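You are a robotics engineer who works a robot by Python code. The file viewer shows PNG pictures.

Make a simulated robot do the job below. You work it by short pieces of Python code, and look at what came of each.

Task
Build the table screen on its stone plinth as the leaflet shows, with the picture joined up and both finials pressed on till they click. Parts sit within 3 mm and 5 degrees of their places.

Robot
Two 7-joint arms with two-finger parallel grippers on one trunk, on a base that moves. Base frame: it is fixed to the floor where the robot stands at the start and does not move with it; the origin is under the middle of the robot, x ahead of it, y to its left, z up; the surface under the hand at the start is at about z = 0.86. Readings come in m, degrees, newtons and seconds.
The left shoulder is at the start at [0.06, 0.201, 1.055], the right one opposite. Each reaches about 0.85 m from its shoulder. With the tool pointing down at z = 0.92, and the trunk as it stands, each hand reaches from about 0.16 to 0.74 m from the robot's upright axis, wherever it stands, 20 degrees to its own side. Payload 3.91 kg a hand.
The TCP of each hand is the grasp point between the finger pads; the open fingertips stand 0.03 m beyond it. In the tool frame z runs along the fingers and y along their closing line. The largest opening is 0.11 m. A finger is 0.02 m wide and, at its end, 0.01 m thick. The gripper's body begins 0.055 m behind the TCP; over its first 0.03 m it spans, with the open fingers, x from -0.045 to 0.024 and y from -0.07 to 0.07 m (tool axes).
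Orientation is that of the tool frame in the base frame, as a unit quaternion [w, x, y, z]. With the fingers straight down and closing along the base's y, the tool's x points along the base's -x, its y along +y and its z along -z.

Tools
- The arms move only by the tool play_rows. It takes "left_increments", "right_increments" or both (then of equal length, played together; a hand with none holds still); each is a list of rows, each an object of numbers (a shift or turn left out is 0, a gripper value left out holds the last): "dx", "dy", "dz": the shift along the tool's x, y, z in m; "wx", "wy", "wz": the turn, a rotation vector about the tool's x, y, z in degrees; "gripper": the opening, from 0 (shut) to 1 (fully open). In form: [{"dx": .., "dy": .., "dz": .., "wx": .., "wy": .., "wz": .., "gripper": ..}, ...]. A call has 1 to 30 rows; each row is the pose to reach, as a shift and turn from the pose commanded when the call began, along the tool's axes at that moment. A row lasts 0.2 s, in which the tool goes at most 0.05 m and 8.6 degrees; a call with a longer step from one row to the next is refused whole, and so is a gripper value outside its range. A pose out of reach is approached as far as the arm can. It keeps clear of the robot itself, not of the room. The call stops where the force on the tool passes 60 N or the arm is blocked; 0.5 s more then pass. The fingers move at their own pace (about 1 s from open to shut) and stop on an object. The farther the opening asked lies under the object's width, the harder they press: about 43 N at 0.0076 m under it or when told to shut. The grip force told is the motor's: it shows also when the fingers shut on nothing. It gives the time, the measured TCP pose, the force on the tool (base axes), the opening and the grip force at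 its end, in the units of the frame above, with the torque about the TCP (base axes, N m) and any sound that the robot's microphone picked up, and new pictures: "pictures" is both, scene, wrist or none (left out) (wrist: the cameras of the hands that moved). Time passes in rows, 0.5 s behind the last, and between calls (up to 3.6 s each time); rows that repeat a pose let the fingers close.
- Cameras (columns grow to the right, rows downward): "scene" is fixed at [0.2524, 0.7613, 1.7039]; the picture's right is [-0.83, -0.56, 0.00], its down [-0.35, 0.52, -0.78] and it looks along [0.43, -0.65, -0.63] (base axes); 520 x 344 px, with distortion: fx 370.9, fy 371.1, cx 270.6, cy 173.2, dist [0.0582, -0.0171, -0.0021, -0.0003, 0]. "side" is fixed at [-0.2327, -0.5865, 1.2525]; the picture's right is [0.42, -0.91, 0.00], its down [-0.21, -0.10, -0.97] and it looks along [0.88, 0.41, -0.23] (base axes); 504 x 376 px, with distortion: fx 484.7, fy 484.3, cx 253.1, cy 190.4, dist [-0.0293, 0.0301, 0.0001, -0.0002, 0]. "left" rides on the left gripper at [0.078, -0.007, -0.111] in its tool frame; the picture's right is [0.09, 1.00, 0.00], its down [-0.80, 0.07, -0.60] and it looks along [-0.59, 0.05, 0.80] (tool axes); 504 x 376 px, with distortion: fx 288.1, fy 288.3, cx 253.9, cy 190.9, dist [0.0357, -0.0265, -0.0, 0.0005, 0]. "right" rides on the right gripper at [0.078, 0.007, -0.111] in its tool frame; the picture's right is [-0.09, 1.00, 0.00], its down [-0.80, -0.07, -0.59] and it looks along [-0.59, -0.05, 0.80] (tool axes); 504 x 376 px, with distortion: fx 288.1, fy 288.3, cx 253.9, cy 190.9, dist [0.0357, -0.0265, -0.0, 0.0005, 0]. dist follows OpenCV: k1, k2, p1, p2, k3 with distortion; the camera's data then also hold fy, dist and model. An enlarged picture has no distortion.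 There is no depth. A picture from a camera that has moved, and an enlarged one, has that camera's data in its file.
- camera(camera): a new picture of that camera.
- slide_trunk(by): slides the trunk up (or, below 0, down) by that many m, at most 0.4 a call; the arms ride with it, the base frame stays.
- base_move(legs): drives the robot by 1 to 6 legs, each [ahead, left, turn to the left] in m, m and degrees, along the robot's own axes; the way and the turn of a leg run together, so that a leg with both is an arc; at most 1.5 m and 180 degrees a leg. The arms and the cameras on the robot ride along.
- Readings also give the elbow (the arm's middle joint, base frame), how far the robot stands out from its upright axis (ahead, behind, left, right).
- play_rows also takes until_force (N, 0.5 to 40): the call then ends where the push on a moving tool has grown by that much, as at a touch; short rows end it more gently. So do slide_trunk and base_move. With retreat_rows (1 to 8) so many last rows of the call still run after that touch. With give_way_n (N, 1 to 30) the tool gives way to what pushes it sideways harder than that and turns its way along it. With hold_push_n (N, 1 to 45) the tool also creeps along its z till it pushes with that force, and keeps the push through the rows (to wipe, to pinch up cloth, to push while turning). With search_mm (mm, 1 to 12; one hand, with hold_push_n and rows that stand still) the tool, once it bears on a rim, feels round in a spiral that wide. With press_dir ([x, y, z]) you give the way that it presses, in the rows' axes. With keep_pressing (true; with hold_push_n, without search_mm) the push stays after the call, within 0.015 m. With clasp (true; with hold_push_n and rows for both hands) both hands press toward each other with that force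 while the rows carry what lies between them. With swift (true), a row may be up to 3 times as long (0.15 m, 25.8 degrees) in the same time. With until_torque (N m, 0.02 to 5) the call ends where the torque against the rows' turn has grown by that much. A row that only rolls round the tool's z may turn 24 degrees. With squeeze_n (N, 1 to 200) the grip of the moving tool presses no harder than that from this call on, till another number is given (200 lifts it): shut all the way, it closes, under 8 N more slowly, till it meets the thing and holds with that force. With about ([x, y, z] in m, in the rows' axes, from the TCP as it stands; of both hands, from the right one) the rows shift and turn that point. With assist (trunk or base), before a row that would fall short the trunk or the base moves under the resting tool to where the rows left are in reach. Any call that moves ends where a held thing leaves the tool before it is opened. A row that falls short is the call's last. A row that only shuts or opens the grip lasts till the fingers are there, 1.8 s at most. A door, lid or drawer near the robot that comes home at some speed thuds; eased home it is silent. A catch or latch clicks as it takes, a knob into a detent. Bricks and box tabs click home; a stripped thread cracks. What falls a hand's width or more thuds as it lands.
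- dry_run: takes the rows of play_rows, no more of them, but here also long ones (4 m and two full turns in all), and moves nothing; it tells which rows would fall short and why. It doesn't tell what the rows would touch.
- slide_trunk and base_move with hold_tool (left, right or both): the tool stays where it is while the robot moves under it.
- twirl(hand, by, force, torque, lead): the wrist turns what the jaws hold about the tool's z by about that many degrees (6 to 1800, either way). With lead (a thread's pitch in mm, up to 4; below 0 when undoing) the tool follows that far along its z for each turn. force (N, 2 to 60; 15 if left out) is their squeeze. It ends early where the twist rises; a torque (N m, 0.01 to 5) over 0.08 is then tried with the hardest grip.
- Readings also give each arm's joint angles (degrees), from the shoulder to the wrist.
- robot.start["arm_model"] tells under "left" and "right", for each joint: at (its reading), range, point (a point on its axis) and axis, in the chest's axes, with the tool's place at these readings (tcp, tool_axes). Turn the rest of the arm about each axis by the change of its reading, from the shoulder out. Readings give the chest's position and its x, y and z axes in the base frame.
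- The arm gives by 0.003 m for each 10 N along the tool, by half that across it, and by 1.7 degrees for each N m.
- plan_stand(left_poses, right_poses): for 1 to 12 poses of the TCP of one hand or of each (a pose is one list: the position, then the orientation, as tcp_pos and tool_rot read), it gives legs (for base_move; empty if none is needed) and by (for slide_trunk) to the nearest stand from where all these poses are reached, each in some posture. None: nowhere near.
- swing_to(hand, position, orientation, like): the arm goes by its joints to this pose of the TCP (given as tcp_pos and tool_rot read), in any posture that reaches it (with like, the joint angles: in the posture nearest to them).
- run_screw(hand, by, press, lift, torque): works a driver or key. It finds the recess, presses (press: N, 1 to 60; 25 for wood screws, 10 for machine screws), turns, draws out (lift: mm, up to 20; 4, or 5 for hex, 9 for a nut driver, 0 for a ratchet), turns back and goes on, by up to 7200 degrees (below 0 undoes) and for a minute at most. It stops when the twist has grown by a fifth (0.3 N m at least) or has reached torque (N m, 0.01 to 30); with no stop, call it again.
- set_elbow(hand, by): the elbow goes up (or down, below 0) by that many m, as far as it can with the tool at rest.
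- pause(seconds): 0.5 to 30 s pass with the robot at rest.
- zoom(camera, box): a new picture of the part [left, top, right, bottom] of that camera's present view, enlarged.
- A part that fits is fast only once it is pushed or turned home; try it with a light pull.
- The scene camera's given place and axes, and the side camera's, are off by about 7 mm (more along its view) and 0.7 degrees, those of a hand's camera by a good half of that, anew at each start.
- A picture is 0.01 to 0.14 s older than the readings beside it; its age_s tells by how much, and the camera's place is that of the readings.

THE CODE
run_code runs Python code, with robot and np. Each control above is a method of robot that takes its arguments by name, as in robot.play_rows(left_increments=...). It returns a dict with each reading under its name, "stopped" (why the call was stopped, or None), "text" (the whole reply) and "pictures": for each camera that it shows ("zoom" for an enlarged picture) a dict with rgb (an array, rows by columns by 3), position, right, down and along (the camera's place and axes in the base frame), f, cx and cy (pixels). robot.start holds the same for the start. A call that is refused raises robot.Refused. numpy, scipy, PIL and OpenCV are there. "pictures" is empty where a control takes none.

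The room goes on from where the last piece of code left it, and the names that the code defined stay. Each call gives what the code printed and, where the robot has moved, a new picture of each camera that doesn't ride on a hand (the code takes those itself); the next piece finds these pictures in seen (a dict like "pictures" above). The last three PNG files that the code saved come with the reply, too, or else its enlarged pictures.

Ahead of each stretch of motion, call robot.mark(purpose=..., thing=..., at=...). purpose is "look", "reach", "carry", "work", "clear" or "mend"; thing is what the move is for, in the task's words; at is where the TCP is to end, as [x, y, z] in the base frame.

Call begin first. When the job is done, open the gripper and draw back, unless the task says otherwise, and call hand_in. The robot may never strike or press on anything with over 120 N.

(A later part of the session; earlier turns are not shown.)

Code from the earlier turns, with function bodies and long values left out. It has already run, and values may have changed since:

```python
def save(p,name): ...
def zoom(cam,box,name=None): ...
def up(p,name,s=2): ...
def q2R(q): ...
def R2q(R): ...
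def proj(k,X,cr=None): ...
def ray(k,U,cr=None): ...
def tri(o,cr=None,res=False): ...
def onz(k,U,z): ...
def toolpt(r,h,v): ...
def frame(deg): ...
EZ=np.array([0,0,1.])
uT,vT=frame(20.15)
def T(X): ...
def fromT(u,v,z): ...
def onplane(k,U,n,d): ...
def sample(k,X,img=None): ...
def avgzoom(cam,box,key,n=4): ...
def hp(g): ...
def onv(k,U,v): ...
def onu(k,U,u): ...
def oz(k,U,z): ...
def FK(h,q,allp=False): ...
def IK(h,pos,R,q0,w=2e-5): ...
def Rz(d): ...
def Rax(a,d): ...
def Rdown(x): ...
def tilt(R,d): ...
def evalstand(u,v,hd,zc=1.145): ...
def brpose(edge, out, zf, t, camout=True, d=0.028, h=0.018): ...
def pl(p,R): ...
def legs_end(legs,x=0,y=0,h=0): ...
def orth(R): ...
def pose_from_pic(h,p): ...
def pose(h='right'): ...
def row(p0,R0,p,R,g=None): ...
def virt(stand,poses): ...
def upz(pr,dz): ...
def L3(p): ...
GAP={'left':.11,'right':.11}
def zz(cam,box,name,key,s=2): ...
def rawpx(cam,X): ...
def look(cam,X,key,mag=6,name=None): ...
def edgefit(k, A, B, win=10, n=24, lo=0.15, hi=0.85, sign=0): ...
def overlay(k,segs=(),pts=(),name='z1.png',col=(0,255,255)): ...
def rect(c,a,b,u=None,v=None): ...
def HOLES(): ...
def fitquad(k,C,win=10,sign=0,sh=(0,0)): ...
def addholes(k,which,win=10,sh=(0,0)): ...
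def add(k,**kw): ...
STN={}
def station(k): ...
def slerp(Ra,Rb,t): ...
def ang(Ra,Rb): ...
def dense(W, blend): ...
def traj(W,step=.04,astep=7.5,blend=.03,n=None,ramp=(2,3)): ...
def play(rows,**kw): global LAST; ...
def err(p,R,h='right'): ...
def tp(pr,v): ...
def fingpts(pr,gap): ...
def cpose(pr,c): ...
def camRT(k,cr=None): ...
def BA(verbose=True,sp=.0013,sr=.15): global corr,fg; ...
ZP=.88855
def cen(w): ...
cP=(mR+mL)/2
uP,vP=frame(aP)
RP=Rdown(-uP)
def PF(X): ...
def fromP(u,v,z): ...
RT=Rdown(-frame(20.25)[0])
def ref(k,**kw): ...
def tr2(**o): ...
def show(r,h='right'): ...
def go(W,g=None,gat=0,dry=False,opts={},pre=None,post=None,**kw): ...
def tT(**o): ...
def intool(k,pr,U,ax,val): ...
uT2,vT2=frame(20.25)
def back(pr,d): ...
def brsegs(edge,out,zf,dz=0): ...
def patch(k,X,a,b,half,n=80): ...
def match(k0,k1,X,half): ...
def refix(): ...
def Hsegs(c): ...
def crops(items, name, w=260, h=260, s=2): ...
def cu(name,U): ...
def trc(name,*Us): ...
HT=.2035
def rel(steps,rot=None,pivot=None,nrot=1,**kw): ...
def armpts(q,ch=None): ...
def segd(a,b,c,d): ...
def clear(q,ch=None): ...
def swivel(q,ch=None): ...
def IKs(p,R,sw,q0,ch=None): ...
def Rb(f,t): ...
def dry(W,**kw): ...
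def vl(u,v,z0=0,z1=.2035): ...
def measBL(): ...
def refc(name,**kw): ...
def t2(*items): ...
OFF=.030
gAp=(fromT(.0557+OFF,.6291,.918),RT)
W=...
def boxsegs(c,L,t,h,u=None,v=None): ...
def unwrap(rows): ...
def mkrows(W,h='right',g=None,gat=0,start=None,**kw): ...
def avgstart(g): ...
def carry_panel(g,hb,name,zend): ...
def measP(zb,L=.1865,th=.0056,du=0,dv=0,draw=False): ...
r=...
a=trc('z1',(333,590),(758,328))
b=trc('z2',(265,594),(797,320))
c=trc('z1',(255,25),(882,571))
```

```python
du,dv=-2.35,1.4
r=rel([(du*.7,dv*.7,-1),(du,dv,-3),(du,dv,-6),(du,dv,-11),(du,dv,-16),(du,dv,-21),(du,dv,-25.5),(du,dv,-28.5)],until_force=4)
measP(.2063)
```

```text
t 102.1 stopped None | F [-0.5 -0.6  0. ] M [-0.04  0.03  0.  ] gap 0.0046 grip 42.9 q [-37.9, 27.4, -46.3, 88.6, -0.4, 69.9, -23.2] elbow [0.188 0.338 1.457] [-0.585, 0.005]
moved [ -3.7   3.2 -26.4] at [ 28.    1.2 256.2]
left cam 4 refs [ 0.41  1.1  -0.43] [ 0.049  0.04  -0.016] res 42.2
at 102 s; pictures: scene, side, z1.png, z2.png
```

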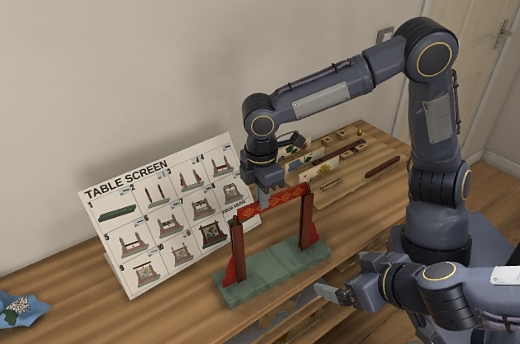

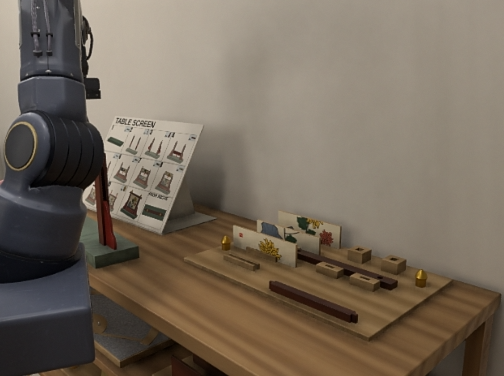

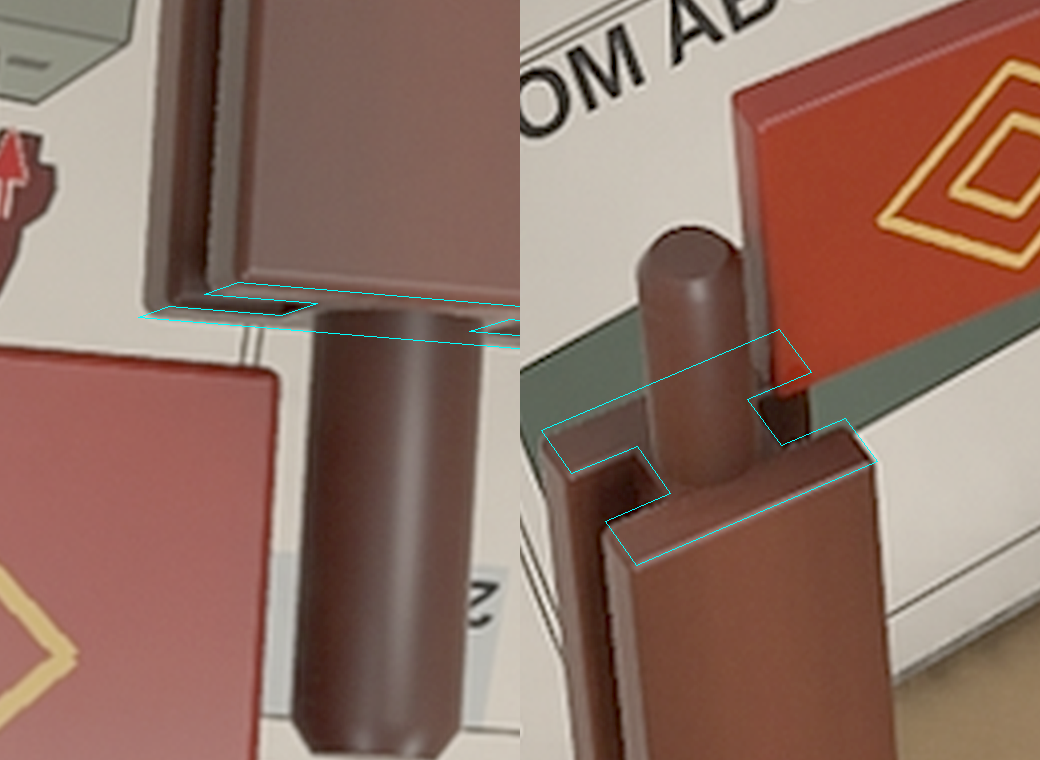

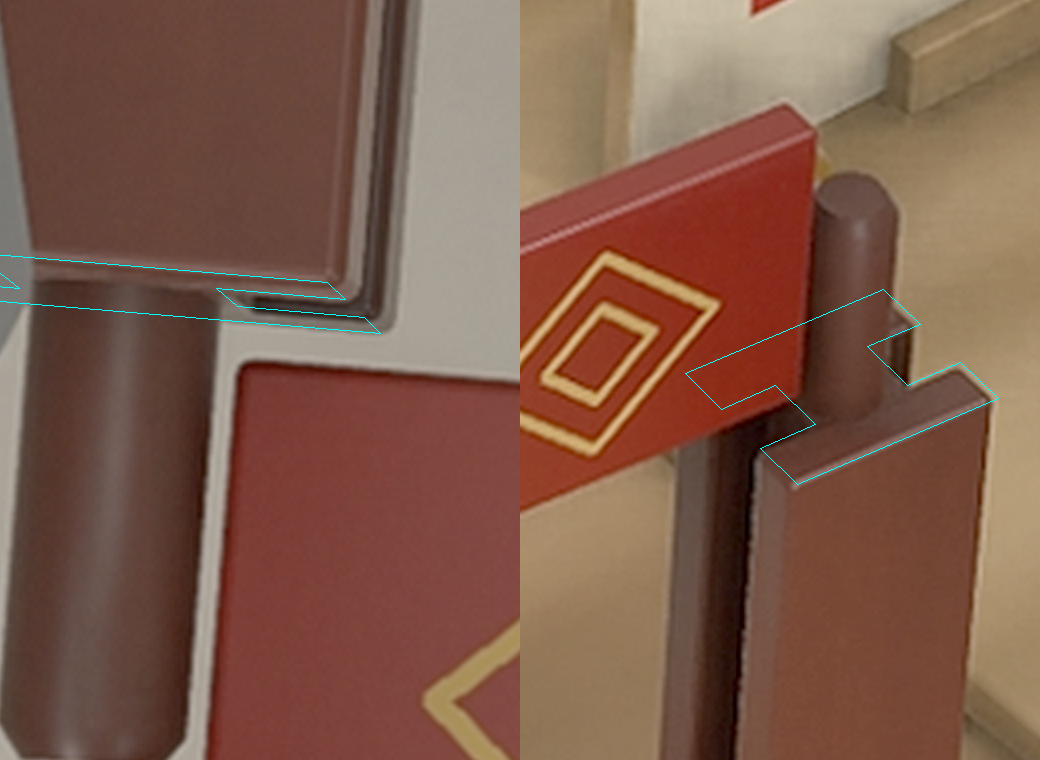

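```python
a=trc('z1',(281,370),(785,400)); b=trc('z2',(237,360),(800,394))
print('post corners'); c=trc('z1',(242,277),(875,461)); d=trc('z2',(335,277),(795,486))
print('tops',PF(onz(*cu('z1',(757,130)),a[2]+.035))*1000,PF(onz(*cu('z1',(731,96)),a[2]+.035))*1000,PF(onz(*cu('z2',(817,130)),b[2]+.035))*1000,PF(onz(*cu('z2',(786,101)),b[2]+.035))*1000)
print('groove L',[(PF(onz(*cu('z1',U),c[2]))*1000).round(2) for U in[(781,445),(846,420),(573,474),(606,523)]],'R',PF(onz(*cu('z2',(759,450)),d[2]))*1000)
```

```text
[ 92.62  -1.86 207.36] [0.02, 0.02]
   [-92.98  -2.01 207.11] [0.02, 0.02]
post corners
   [ 87.49  -9.66 203.2 ] [0.11, 0.11]
   [-87.05  -9.74 203.18] [0.1, 0.1]
tops [ 92.894   -1.2253 242.3601] [ 92.8996   3.9662 242.3601] [-93.0241  -1.5312 242.1114] [-92.9994   3.7646 242.1114]
groove L [array([ 93.96,  -3.15, 203.2 ]), array([ 87.25,  -3.48, 203.2 ]), array([112.31,   3.71, 203.2 ]), array([112.45,  -3.48, 203.2 ])] R [-87.192   -3.3431 203.1827]
at 102 s; pictures: none, as the robot has not moved
```

```python
du,dv=.4,-.9
r=rel([(du,dv,-z) for z in (.5,1.5,3,4.5,6.5,9,12,16,20)],until_force=4)
look('scene',cP+.2*EZ,'sc_t',4,'z1.png')
```

```text
t 104.3 stopped None | F [ 0.4  0.1 -1.1] M [ 0.03 -0.01 -0.02] gap 0.0046 grip 42.8 q [-36.7, 28.7, -45.5, 91.0, 0.3, 66.2, -23.6] elbow [0.197 0.338 1.453] [-0.585, 0.005]
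moved [  1.3  -1.3 -22.6] at [ 29.3  -0.  233.6]
at 104 s; pictures: scene, side, z1.png
```

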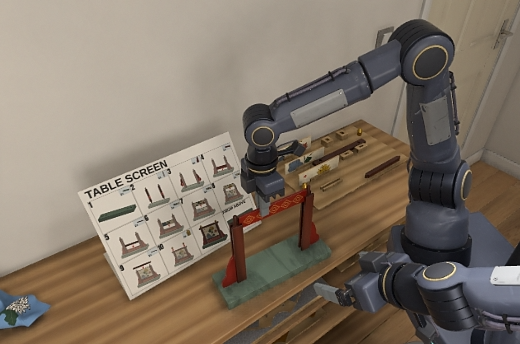

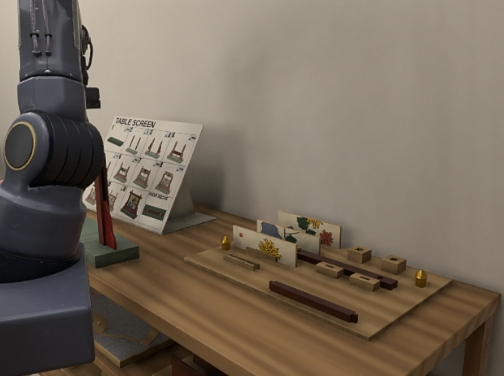

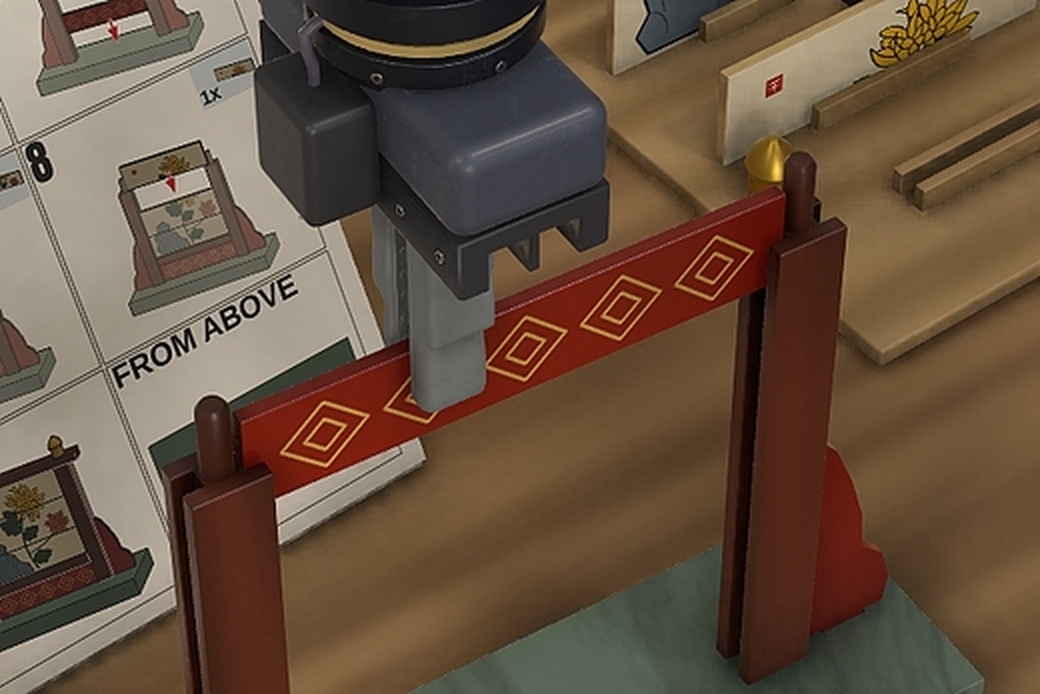

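```python
def slide(d,f=6):
    zs=list(np.linspace(0,d-3,max(2,int(d/9)+2))[1:])+[d,d+2.5,d+5,d+7]
    return rel([(0,0,-z) for z in zs],until_force=f)
r=slide(186)
look('left',cP+.12*EZ,'lc_a',1.7,'z1.png'); look('scene',cP+.03*EZ,'sc_t',4,'z2.png')
```

```text
t 112.8 stopped stopped in row 24 (right hand): the force on the tool changed by as much as was asked; the commanded pose now lies on the row's line, as far along as the tool got | F [-0.8  0.6 -0.3] M [0.01 0.01 0.  ] gap 0.0046 grip 43.5 q [-21.3, 46.6, -36.1, 100.4, 9.2, 37.4, -31.0] elbow [0.291 0.369 1.392] [-0.585, 0.005]
moved [  -0.4    0.2 -185.8] at [28.8  0.1 47.8]
at 113 s; pictures: scene, side, z1.png, z2.png
```

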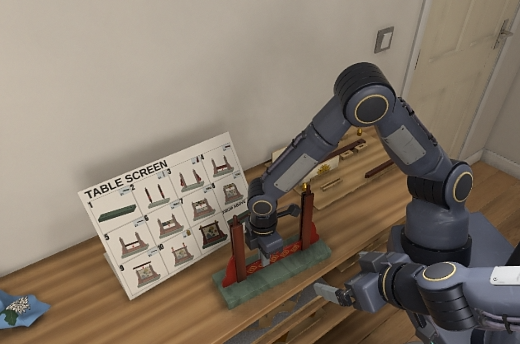

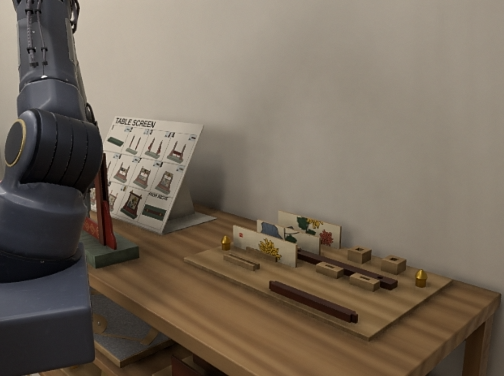

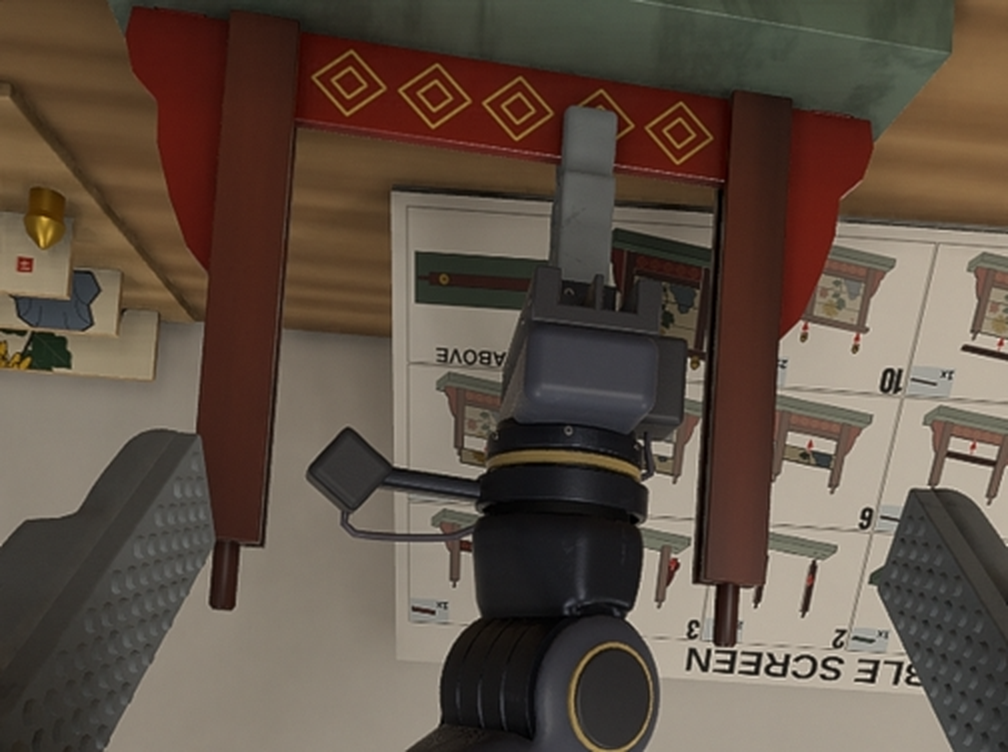

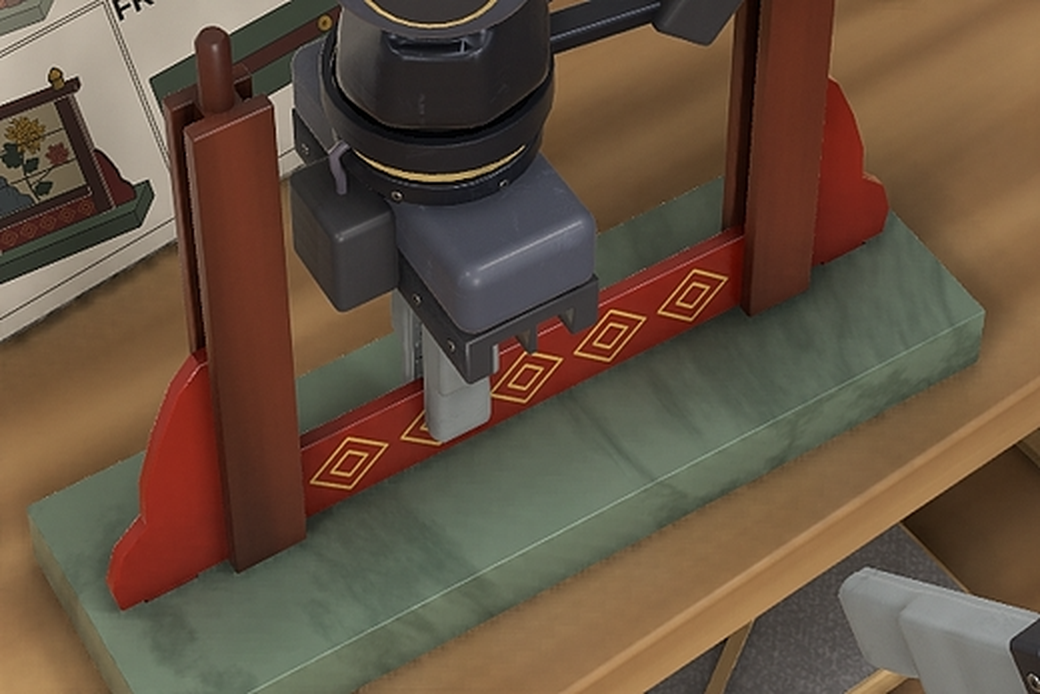

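```python
ZT=.8701
print('tongue L top FL');a=tT(sd_rail=(80,175),sc_fing=(79,521),r2_b=(827,350),r5_b=(767,509))
print('tongue L top BL');tT(sd_rail=(96,169),sc_fing=(69,513),r2_b=(807,351),r5_b=(751,511))
print('tongue R top FR');tT(sd_rail=(806,459),r0_tray=(97,214))
zt=a[2]
print([oz('sd_rail',U,zt) for U in [(806,459),(820,450),(80,175),(96,169)]])
print([oz('sd_rail',U,ZT) for U in [(91,253),(752,526),(804,530),(817,520),(80,236)]])
look('scene',fromT(-.16,.587,.88),'sc_rail',6)
overlay('sc_rail',segs=boxsegs(fromT(-.159,.5875,ZT),.1865,.0056,zt-ZT,uT,vT),name='z1.png')
```

```text
tongue L top FL
   [-66.38 583.56 884.73] [0.3, 0.21, 0.28, 0.46]
tongue L top BL
   [-66.5  588.53 884.64] [0.26, 0.53, 0.25, 0.81]
tongue R top FR
   [-251.61  585.3   884.7 ] [0.61, 0.61]
[array([-0.2516,  0.5862,  0.8847]), array([-0.2515,  0.5911,  0.8847]), array([-0.0661,  0.5834,  0.8847]), array([-0.0664,  0.5882,  0.8847])]
[array([-0.0736,  0.579 ,  0.8701]), array([-0.2441,  0.5805,  0.8701]), array([-0.252 ,  0.5862,  0.8701]), array([-0.2516,  0.5912,  0.8701]), array([-0.066 ,  0.5836,  0.8701])]
at 113 s; pictures: z1.png
```

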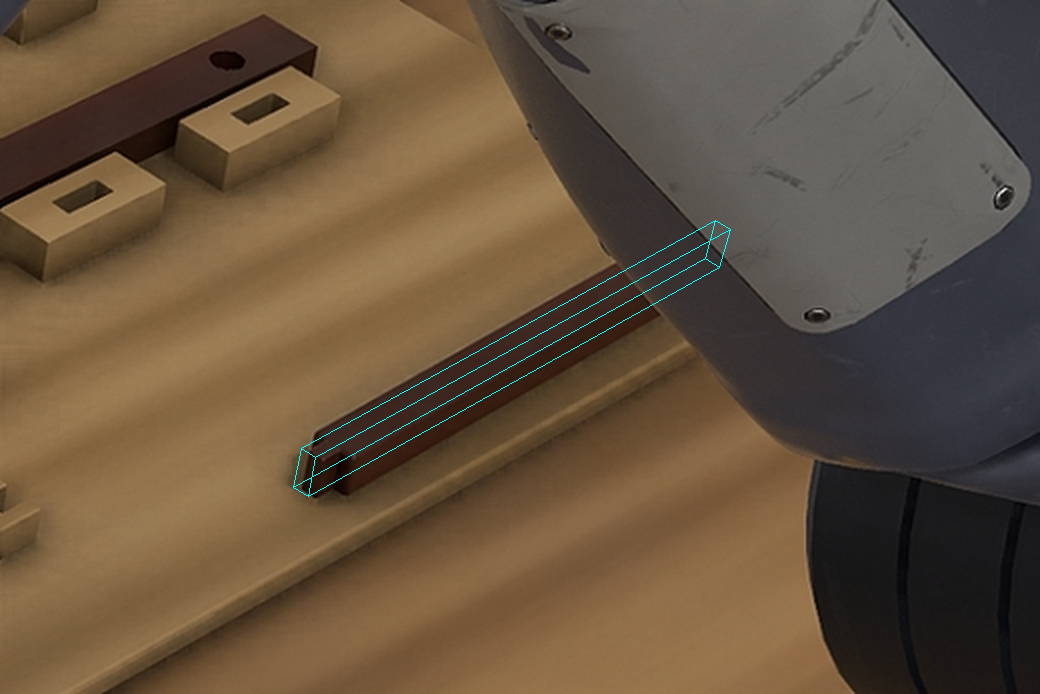

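```python
OFF=.028
uR,vR=frame(19.4); cR=fromT(-.159,.5872,ZT)
gR=(cR+OFF*uR+.0328*EZ,Rdown(-uR))
robot.mark(purpose='reach',thing='lower rail',at=L3(gR[0]))
p0,R0=pose()
r=go([(p0+.235*EZ,R0),(fromP(-.14,.09,.275),slerp(R0,gR[1],.3)),(gR[0]+.11*EZ,gR[1]),(gR[0]+.022*EZ,gR[1])],pre=.036,blend=[.06,.1,.05],ramp=(1,3))
STN['r13']=pose(); zz('right',[150,0,350,200],None,'r13_a')
overlay('r13_a',segs=boxsegs(cR+.0147*EZ,.172,.015,0,uR,vR),name='z1.png')
look('side',gR[0]-.015*EZ,'sd_b',4); overlay('sd_b',pts=proj('sd_b',np.array(fingpts(STN['r13'],GAP['right']))),segs=boxsegs(cR+.0147*EZ,.186,.0056,0,uR,vR),name='z2.png')
```

```text
t 119.5 stopped None | F [-0.1  0.1 -0.4] M [ 0.01  0.02 -0.02] gap 0.0355 grip 0.1 q [-23.8, -58.8, -90.3, 109.4, -75.0, 65.1, -69.9] elbow [-0.227  0.323  1.266] [-0.585, 0.005]
pose [-0.1304  0.5861  0.9292] err mm [ 0.6  -0.74  4.34] deg [-0.05 -0.27 -0.07]
at 120 s; pictures: scene, side, z1.png, z2.png
```

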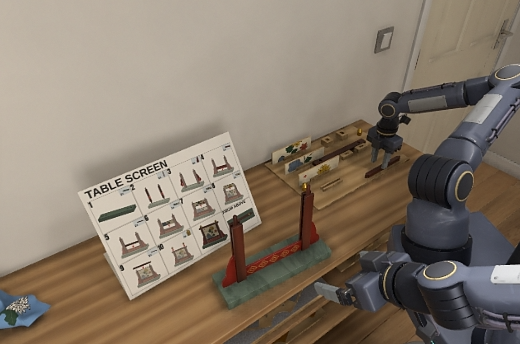

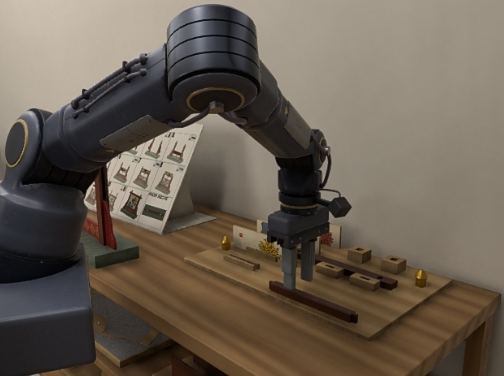

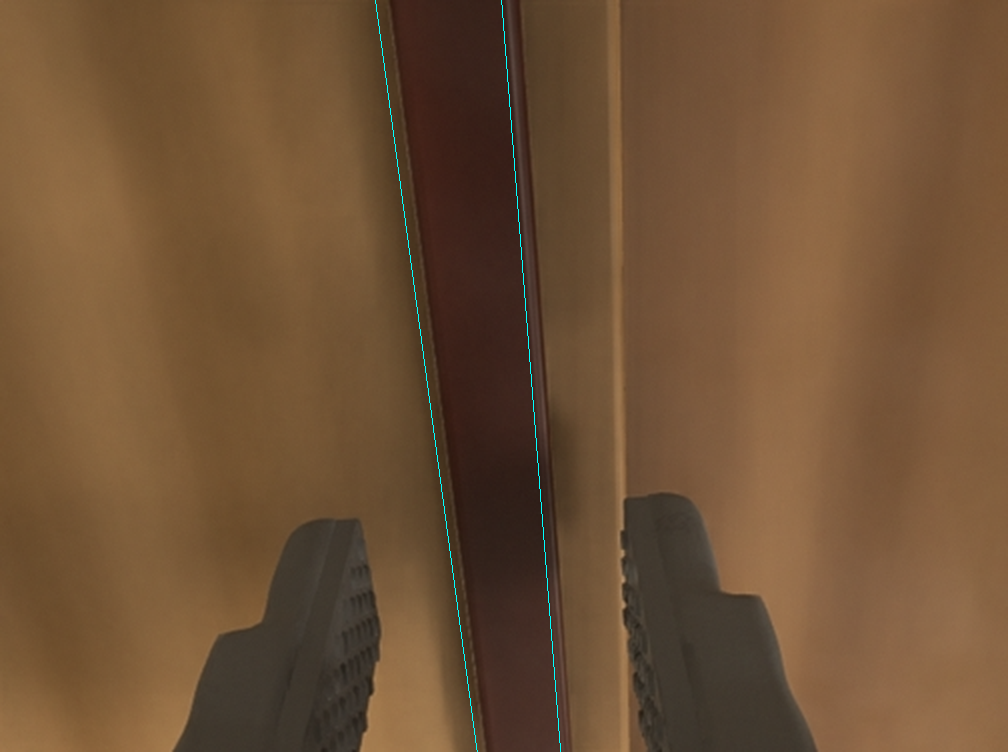

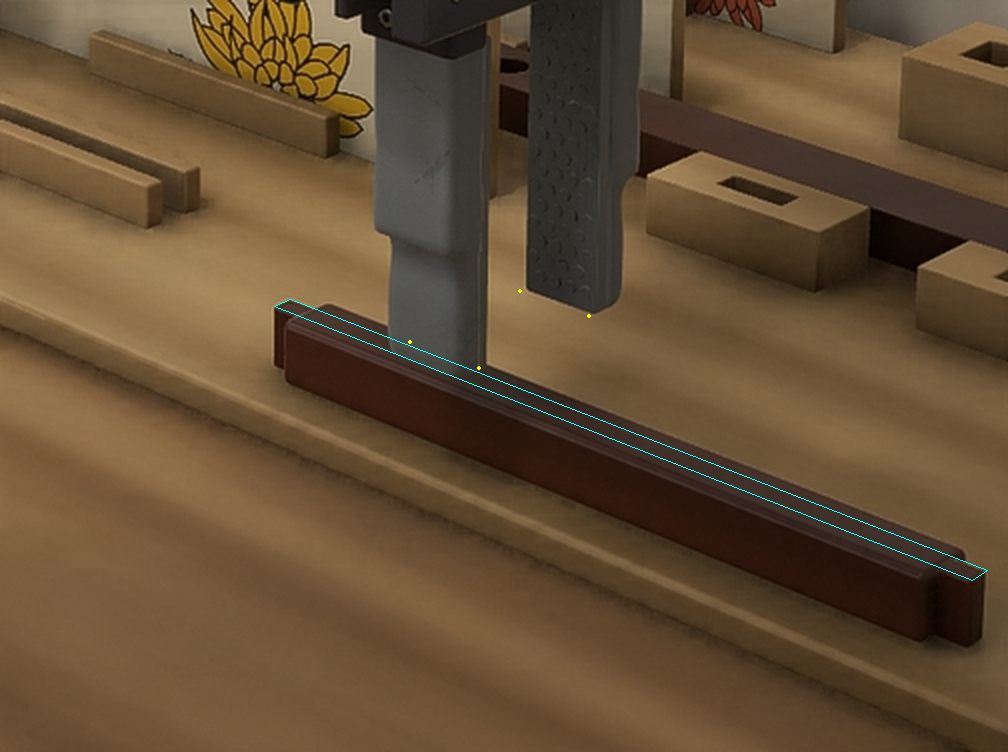

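```python
r=go([(gR[0]-.0013*vT+.0006*uT-.0004*EZ,gR[1])],step=.015,post=0,ramp=(1,2))
if r and 0.011<r['right_finger_gap']<.018:
    r=carry_panel(gR,.0328,'lower rail',.035)
    print(swivel(np.array(r['right_joint angles']))); measP(.236)
```

```text
t 121.6 stopped None | F [0.  0.1 0.1] M [ 0.02  0.02 -0.05] gap 0.0149 grip 42.9 q [-26.1, -62.0, -93.8, 109.0, -79.2, 63.4, -68.8] elbow [-0.237  0.328  1.244] [-0.585, 0.005]
pose [-0.1308  0.588   0.8989] err mm [-0.4   2.49 -3.6 ] deg [ 0.04 -0.07  0.16]
t 127.1 stopped None | F [ 0.5  0.1 -0.7] M [-0.02  0.02 -0.02] gap 0.0149 grip 42.7 q [-39.0, 26.2, -46.3, 87.6, -1.4, 72.2, -22.8] elbow [0.184 0.336 1.457] [-0.585, 0.005]
pose [0.4462 0.4771 1.1573] err mm [-1.71 -1.47 -0.08] deg [ 0.01 -0.1   0.27]
1.591569285211605
left cam 5 refs [ 0.47  0.96 -0.57] [ 0.035  0.034 -0.011] res 40.5
at 127 s; pictures: scene, side, z1.png, z2.png
```

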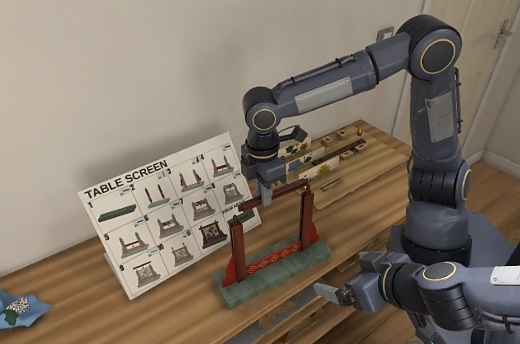

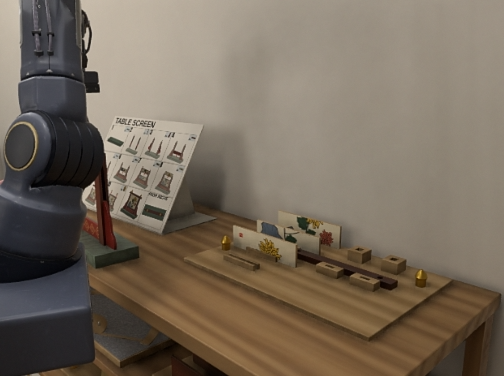

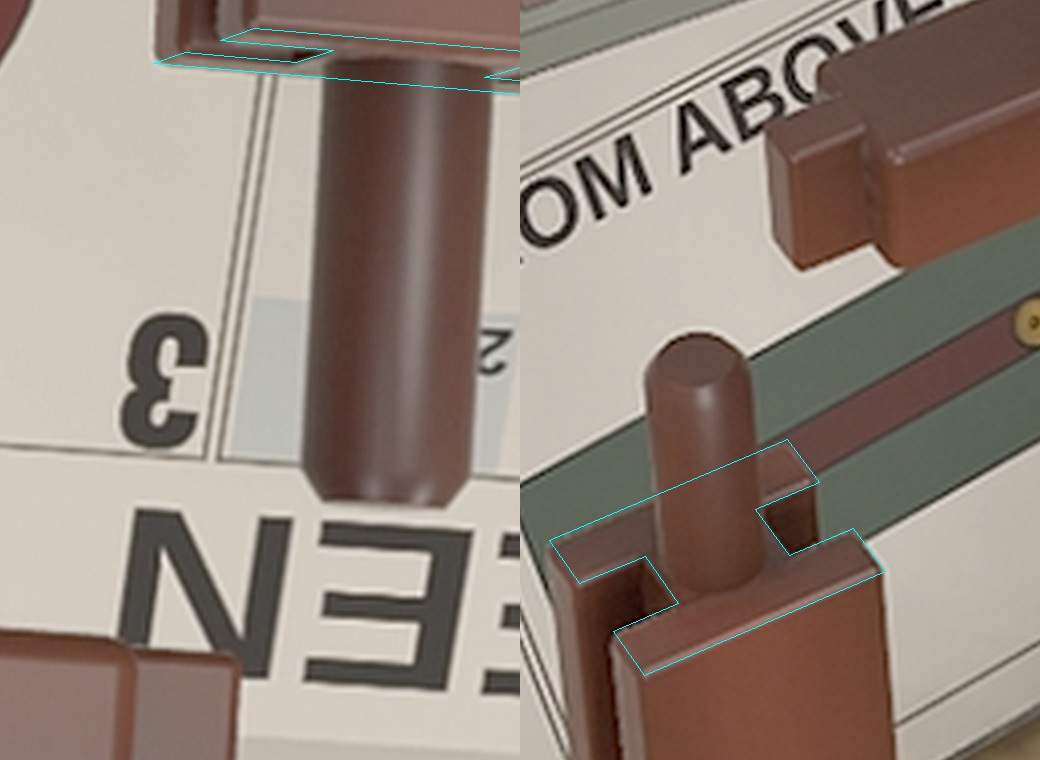

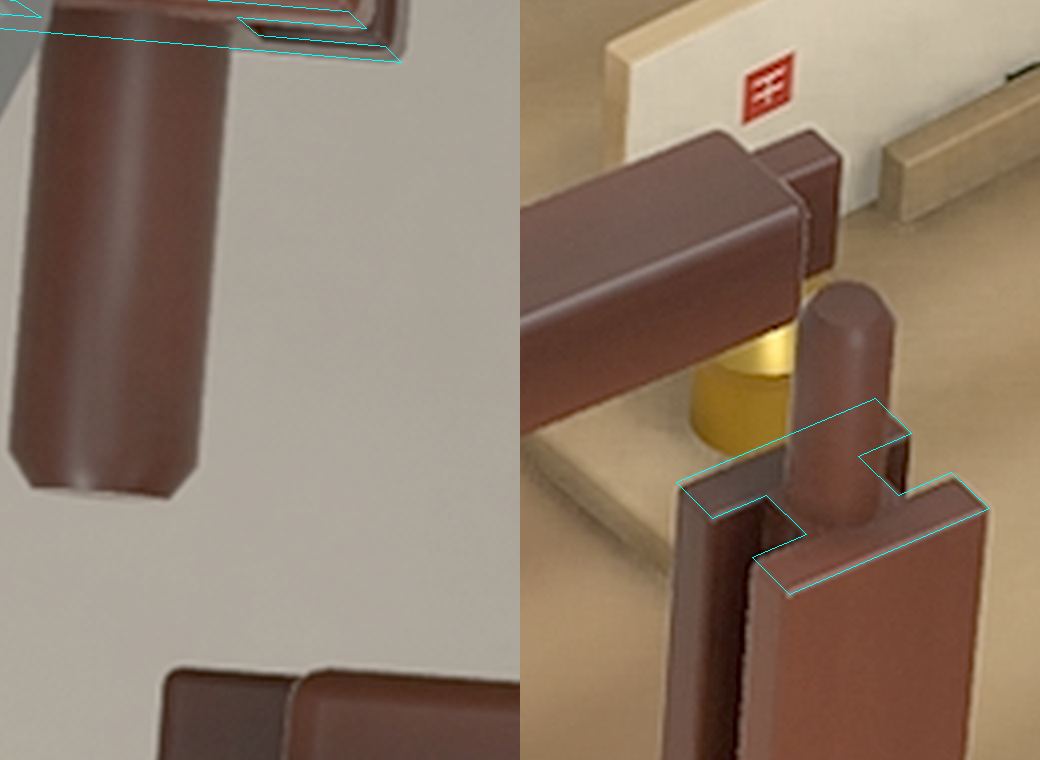

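```python
def solve(a,b,th=5.5,u0=0.05,v0=.1):
    A,B=PF(a)*1000,PF(b)*1000; c=(A+B)/2; L=A[0]-B[0]
    yawc=np.degrees((A[1]-B[1])/L); roll=np.degrees((A[2]-B[2])/L)
    # +rot about z moves +u toward -v ; +rot about v moves +u toward +z
    out=dict(du=u0-c[0],dv=v0-(c[1]+th/2),z=c[2],rot=(0,-roll,yawc),pivot=(a+b)/2); print('L',L.round(1),{k:np.round(v,2) for k,v in out.items()}); return out
def down(s,zto,f=4,k=1):
    d=s['z']-zto; du,dv=s['du']*k,s['dv']*k
    zs=[3]+list(np.arange(7,d-3,5))+[d-1.5,d]
    return rel([(du*.7,dv*.7,-1)]+[(du,dv,-z) for z in zs],rot=s['rot'],pivot=s['pivot'],nrot=2,until_force=f)
print(PF(cP+Rax(EZ,1)@uP),PF(cP+Rax(vP,1)@uP))
s=solve(trc('z1',(243,656),(802,272)),trc('z2',(165,667),(835,267)))
if abs(s['du'])<5 and abs(s['dv'])<5:
    r=down(s,206.5); measP(.2065)
```

```text
[ 0.9998 -0.0175  0.    ] [ 0.9998 -0.      0.0175]
   [ 90.66  -3.72 239.09] [0.11, 0.11]
   [-95.18  -3.41 238.9 ] [0.01, 0.01]
L 185.8 {'du': np.float64(2.31), 'dv': np.float64(0.92), 'z': np.float64(238.99), 'rot': array([ 0.  , -0.06, -0.09]), 'pivot': array([0.59, 0.23, 1.13])}
t 129.1 stopped None | F [ 0.6  0.4 -0.9] M [0.02 0.   0.02] gap 0.0149 grip 43.3 q [-36.7, 28.7, -45.2, 90.2, -0.1, 67.1, -23.3] elbow [0.198 0.34  1.453] [-0.585, 0.005]
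moved [  4.5   0.6 -31.7] at [ 30.7  -0.7 237. ]
left cam 4 refs [ 0.45  1.18 -0.43] [ 0.048  0.043 -0.016] res 43.0
at 129 s; pictures: scene, side, z1.png, z2.png
```

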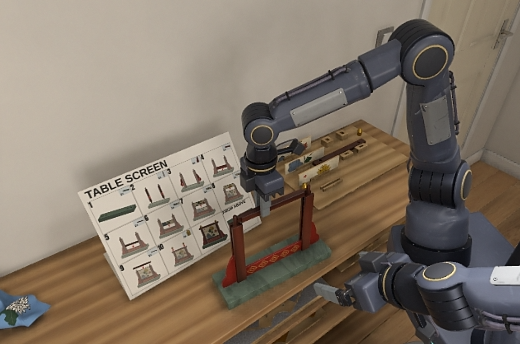

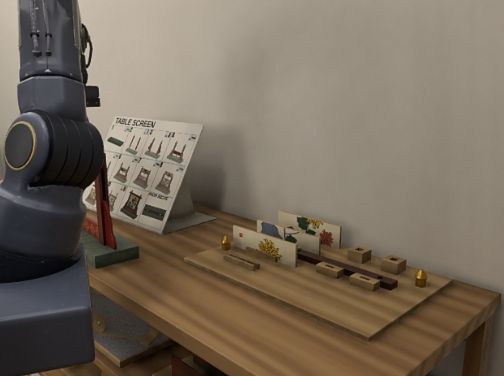

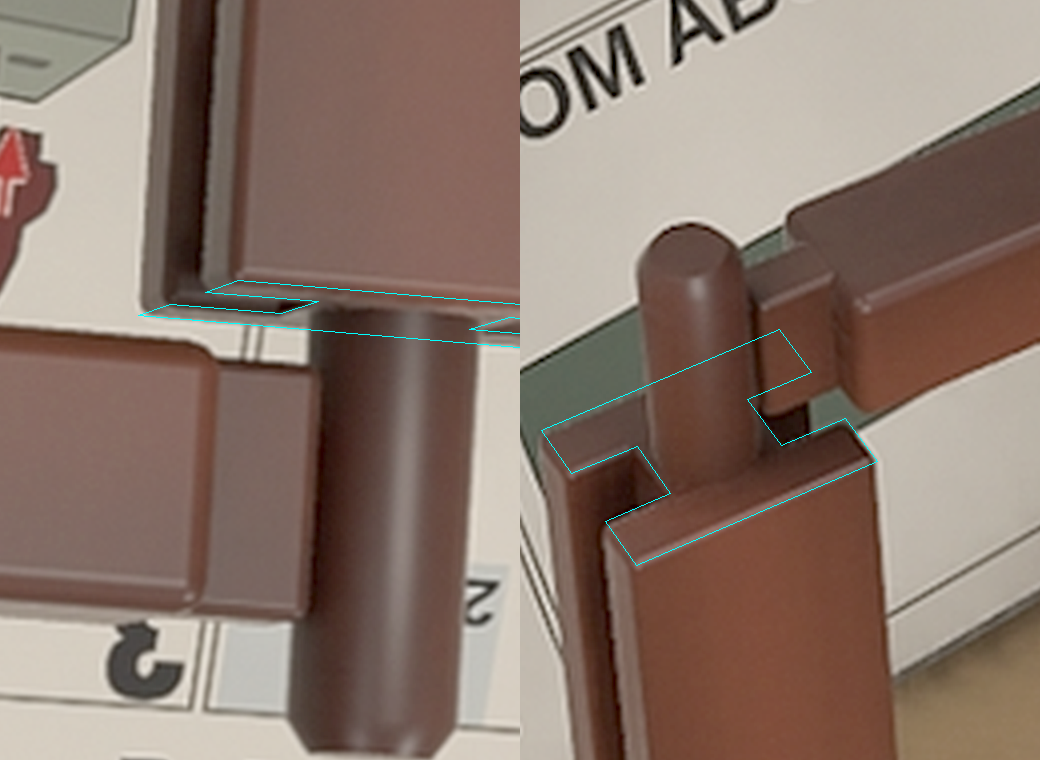

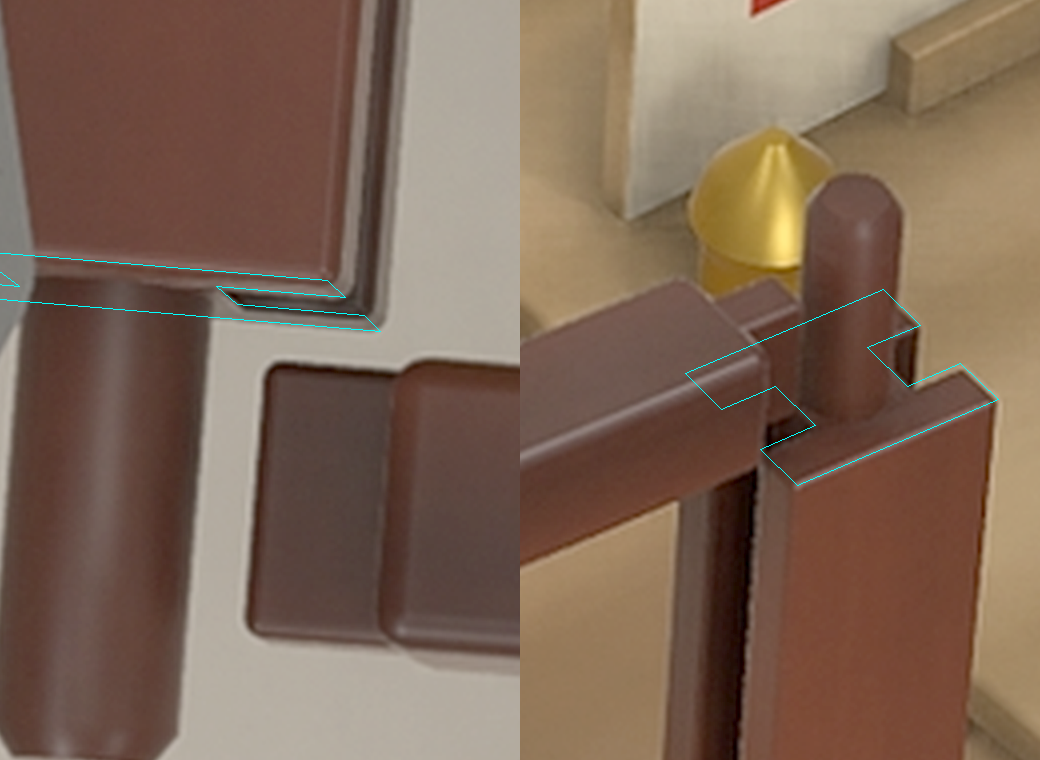

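```python
s=solve(trc('z1',(321,367),(769,418)),trc('z2',(264,360),(796,412)))
s2=solve(trc('z1',(308,615),(761,305)),trc('z2',(247,632),(801,303)))
print(PF(onz(*cu('z2',(773,275)),s2['pivot'][2]))*1000)
trc('z1',(238,275),(875,460)); trc('z2',(330,277),(797,486))
```

```text
[ 94.77  -2.87 207.15] [0.09, 0.09]
   [-91.14  -4.03 207.26] [0.09, 0.09]
L 185.9 {'du': np.float64(-1.77), 'dv': np.float64(0.8), 'z': np.float64(207.21), 'rot': array([0.  , 0.03, 0.36]), 'pivot': array([0.59, 0.23, 1.1 ])}
   [ 94.71  -2.74 221.76] [0.14, 0.14]
   [-90.9   -3.85 222.04] [0.11, 0.11]
L 185.6 {'du': np.float64(-1.86), 'dv': np.float64(0.64), 'z': np.float64(221.9), 'rot': array([0.  , 0.09, 0.34]), 'pivot': array([0.59, 0.23, 1.11])}
[-90.9471   1.2324 221.8973]
   [ 87.35  -9.45 203.14] [0.05, 0.05]
   [-87.26  -9.83 203.29] [0.06, 0.06]
at 129 s; pictures: none, as the robot has not moved
```

```python
def enter(du,dv,rot=None,pivot=None):
    return rel([(du,dv,-z) for z in (.3,1,2,3.3,4.8,6.8,9,12,16,20)],rot=rot,pivot=pivot,until_force=4)
r=enter(-1.6,.8,(0,0,.35),s['pivot'])
look('scene',cP+.2*EZ,'sc_t',4,'z3.png')
if r['stopped']: measP(.2035)
```

```text
t 131.5 stopped None | F [ 0.9  1.  -0.9] M [-0.02  0.03  0.  ] gap 0.0149 grip 42.8 q [-35.3, 29.6, -44.5, 92.7, 0.3, 63.6, -24.3] elbow [0.201 0.342 1.451] [-0.585, 0.005]
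moved [ -3.8   1.4 -20. ] at [ 26.9   0.7 217. ]
at 132 s; pictures: scene, side, z3.png
```

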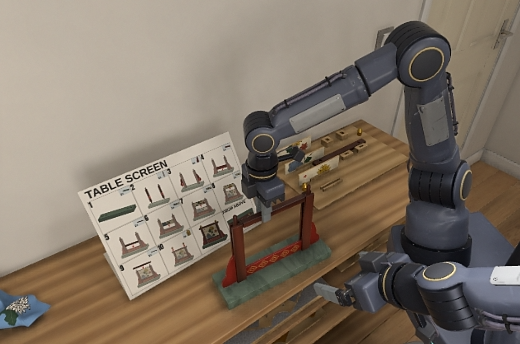

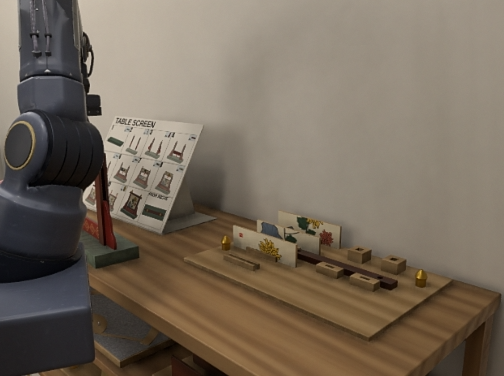

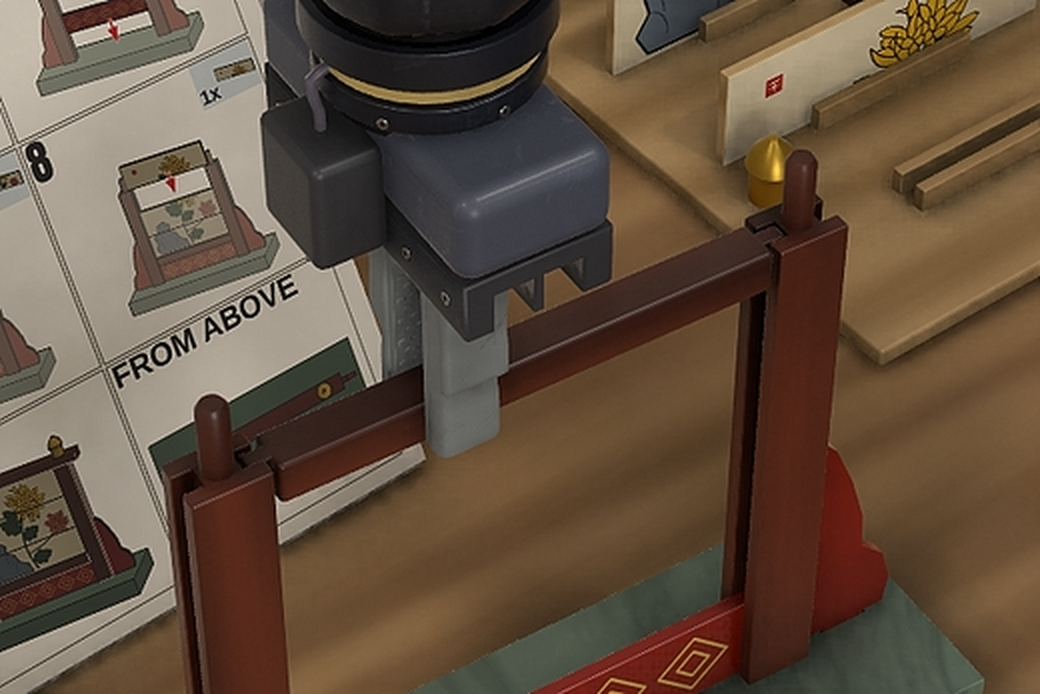

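```python
r=slide(187-35)
look('left',cP+.06*EZ,'lc_a',2,'z1.png')
```

```text
t 138.6 stopped stopped in row 20 (right hand): the force on the tool changed by as much as was asked; the commanded pose now lies on the row's line, as far along as the tool got | F [ 0.6 -0.   0. ] M [0.02 0.02 0.02] gap 0.0149 grip 43.1 q [-22.9, 44.4, -37.1, 100.4, 7.9, 40.1, -30.3] elbow [0.282 0.362 1.399] [-0.585, 0.005]
moved [   0.7    0.5 -149.9] at [27.6  1.2 67.1]
at 139 s; pictures: scene, side, z1.png
```

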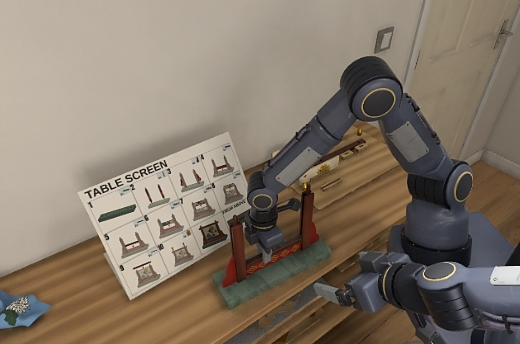

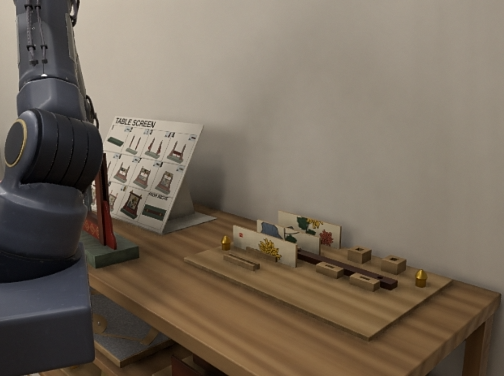

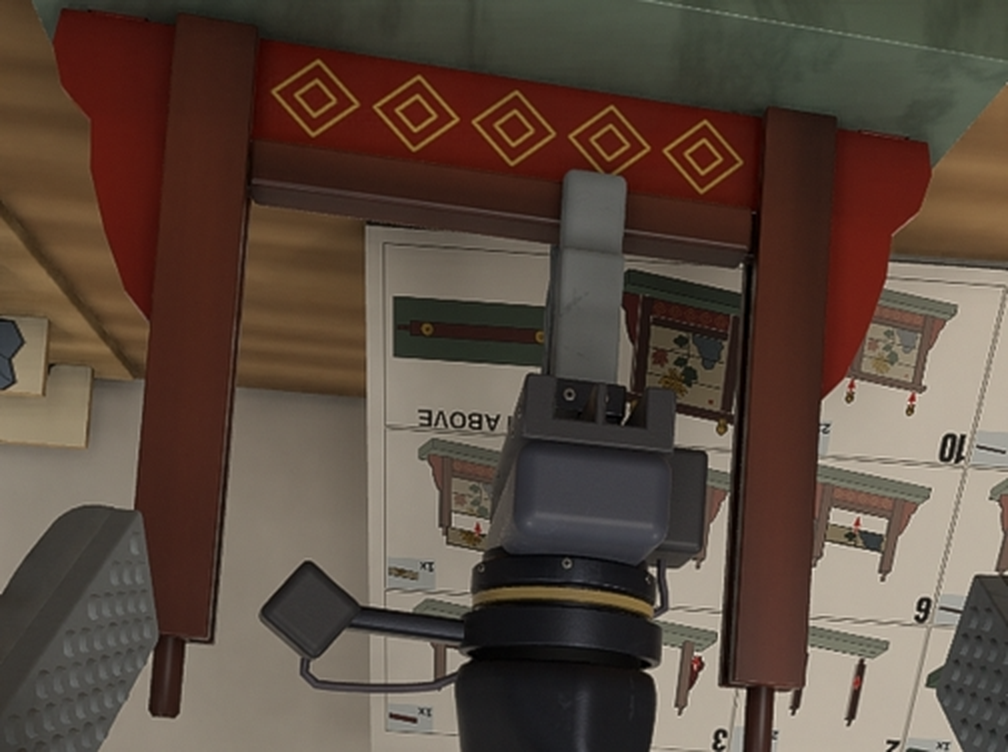

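```python
OFF=.024
def reach_panel(c,top,name,op=.03):
    g=(c+OFF*uT2+(top+.012)*EZ,RT)
    robot.mark(purpose='reach',thing=name,at=L3(g[0]))
    p0,R0=pose(); pu=p0.copy(); pu[2]=ZP+.283
    r=go([(pu,R0),(fromP(-.14,.12,.275),slerp(R0,RT,.3)),(g[0]+.11*EZ,RT),(g[0]+.026*EZ,RT)],pre=op,blend=[.06,.1,.05],ramp=(1,3))
    return g,r
def checkpanel(c,top,sn):
    STN[sn]=pose(); k=sn+'_a'; zz('right',[100,0,400,224],None,k)
    overlay(k,segs=boxsegs(c+top*EZ,.1865,.0054,0,uT2,vT2),name='z1.png')
    look('side',pose()[0]-.02*EZ,'sd_b',5); overlay('sd_b',pts=proj('sd_b',np.array(fingpts(STN[sn],GAP['right']))),name='z2.png')
c1=fromT(.0554,.7713,0)
g,r=reach_panel(c1,.915,'bottom picture strip',.034)
checkpanel(c1,.915,'r14')
```

```text
t 144.2 stopped None | F [-0.3  0.4 -0.8] M [-0.02  0.01  0.  ] gap 0.0339 grip 0.0 q [36.4, 38.5, -45.7, 81.2, 25.7, 52.0, -107.5] elbow [0.15  0.537 1.348] [-0.585, 0.005]
pose [0.0791 0.7711 0.95  ] err mm [-0.3  -0.22 -2.99] deg [ 0.02  0.08 -0.15]
at 144 s; pictures: scene, side, z1.png, z2.png
```

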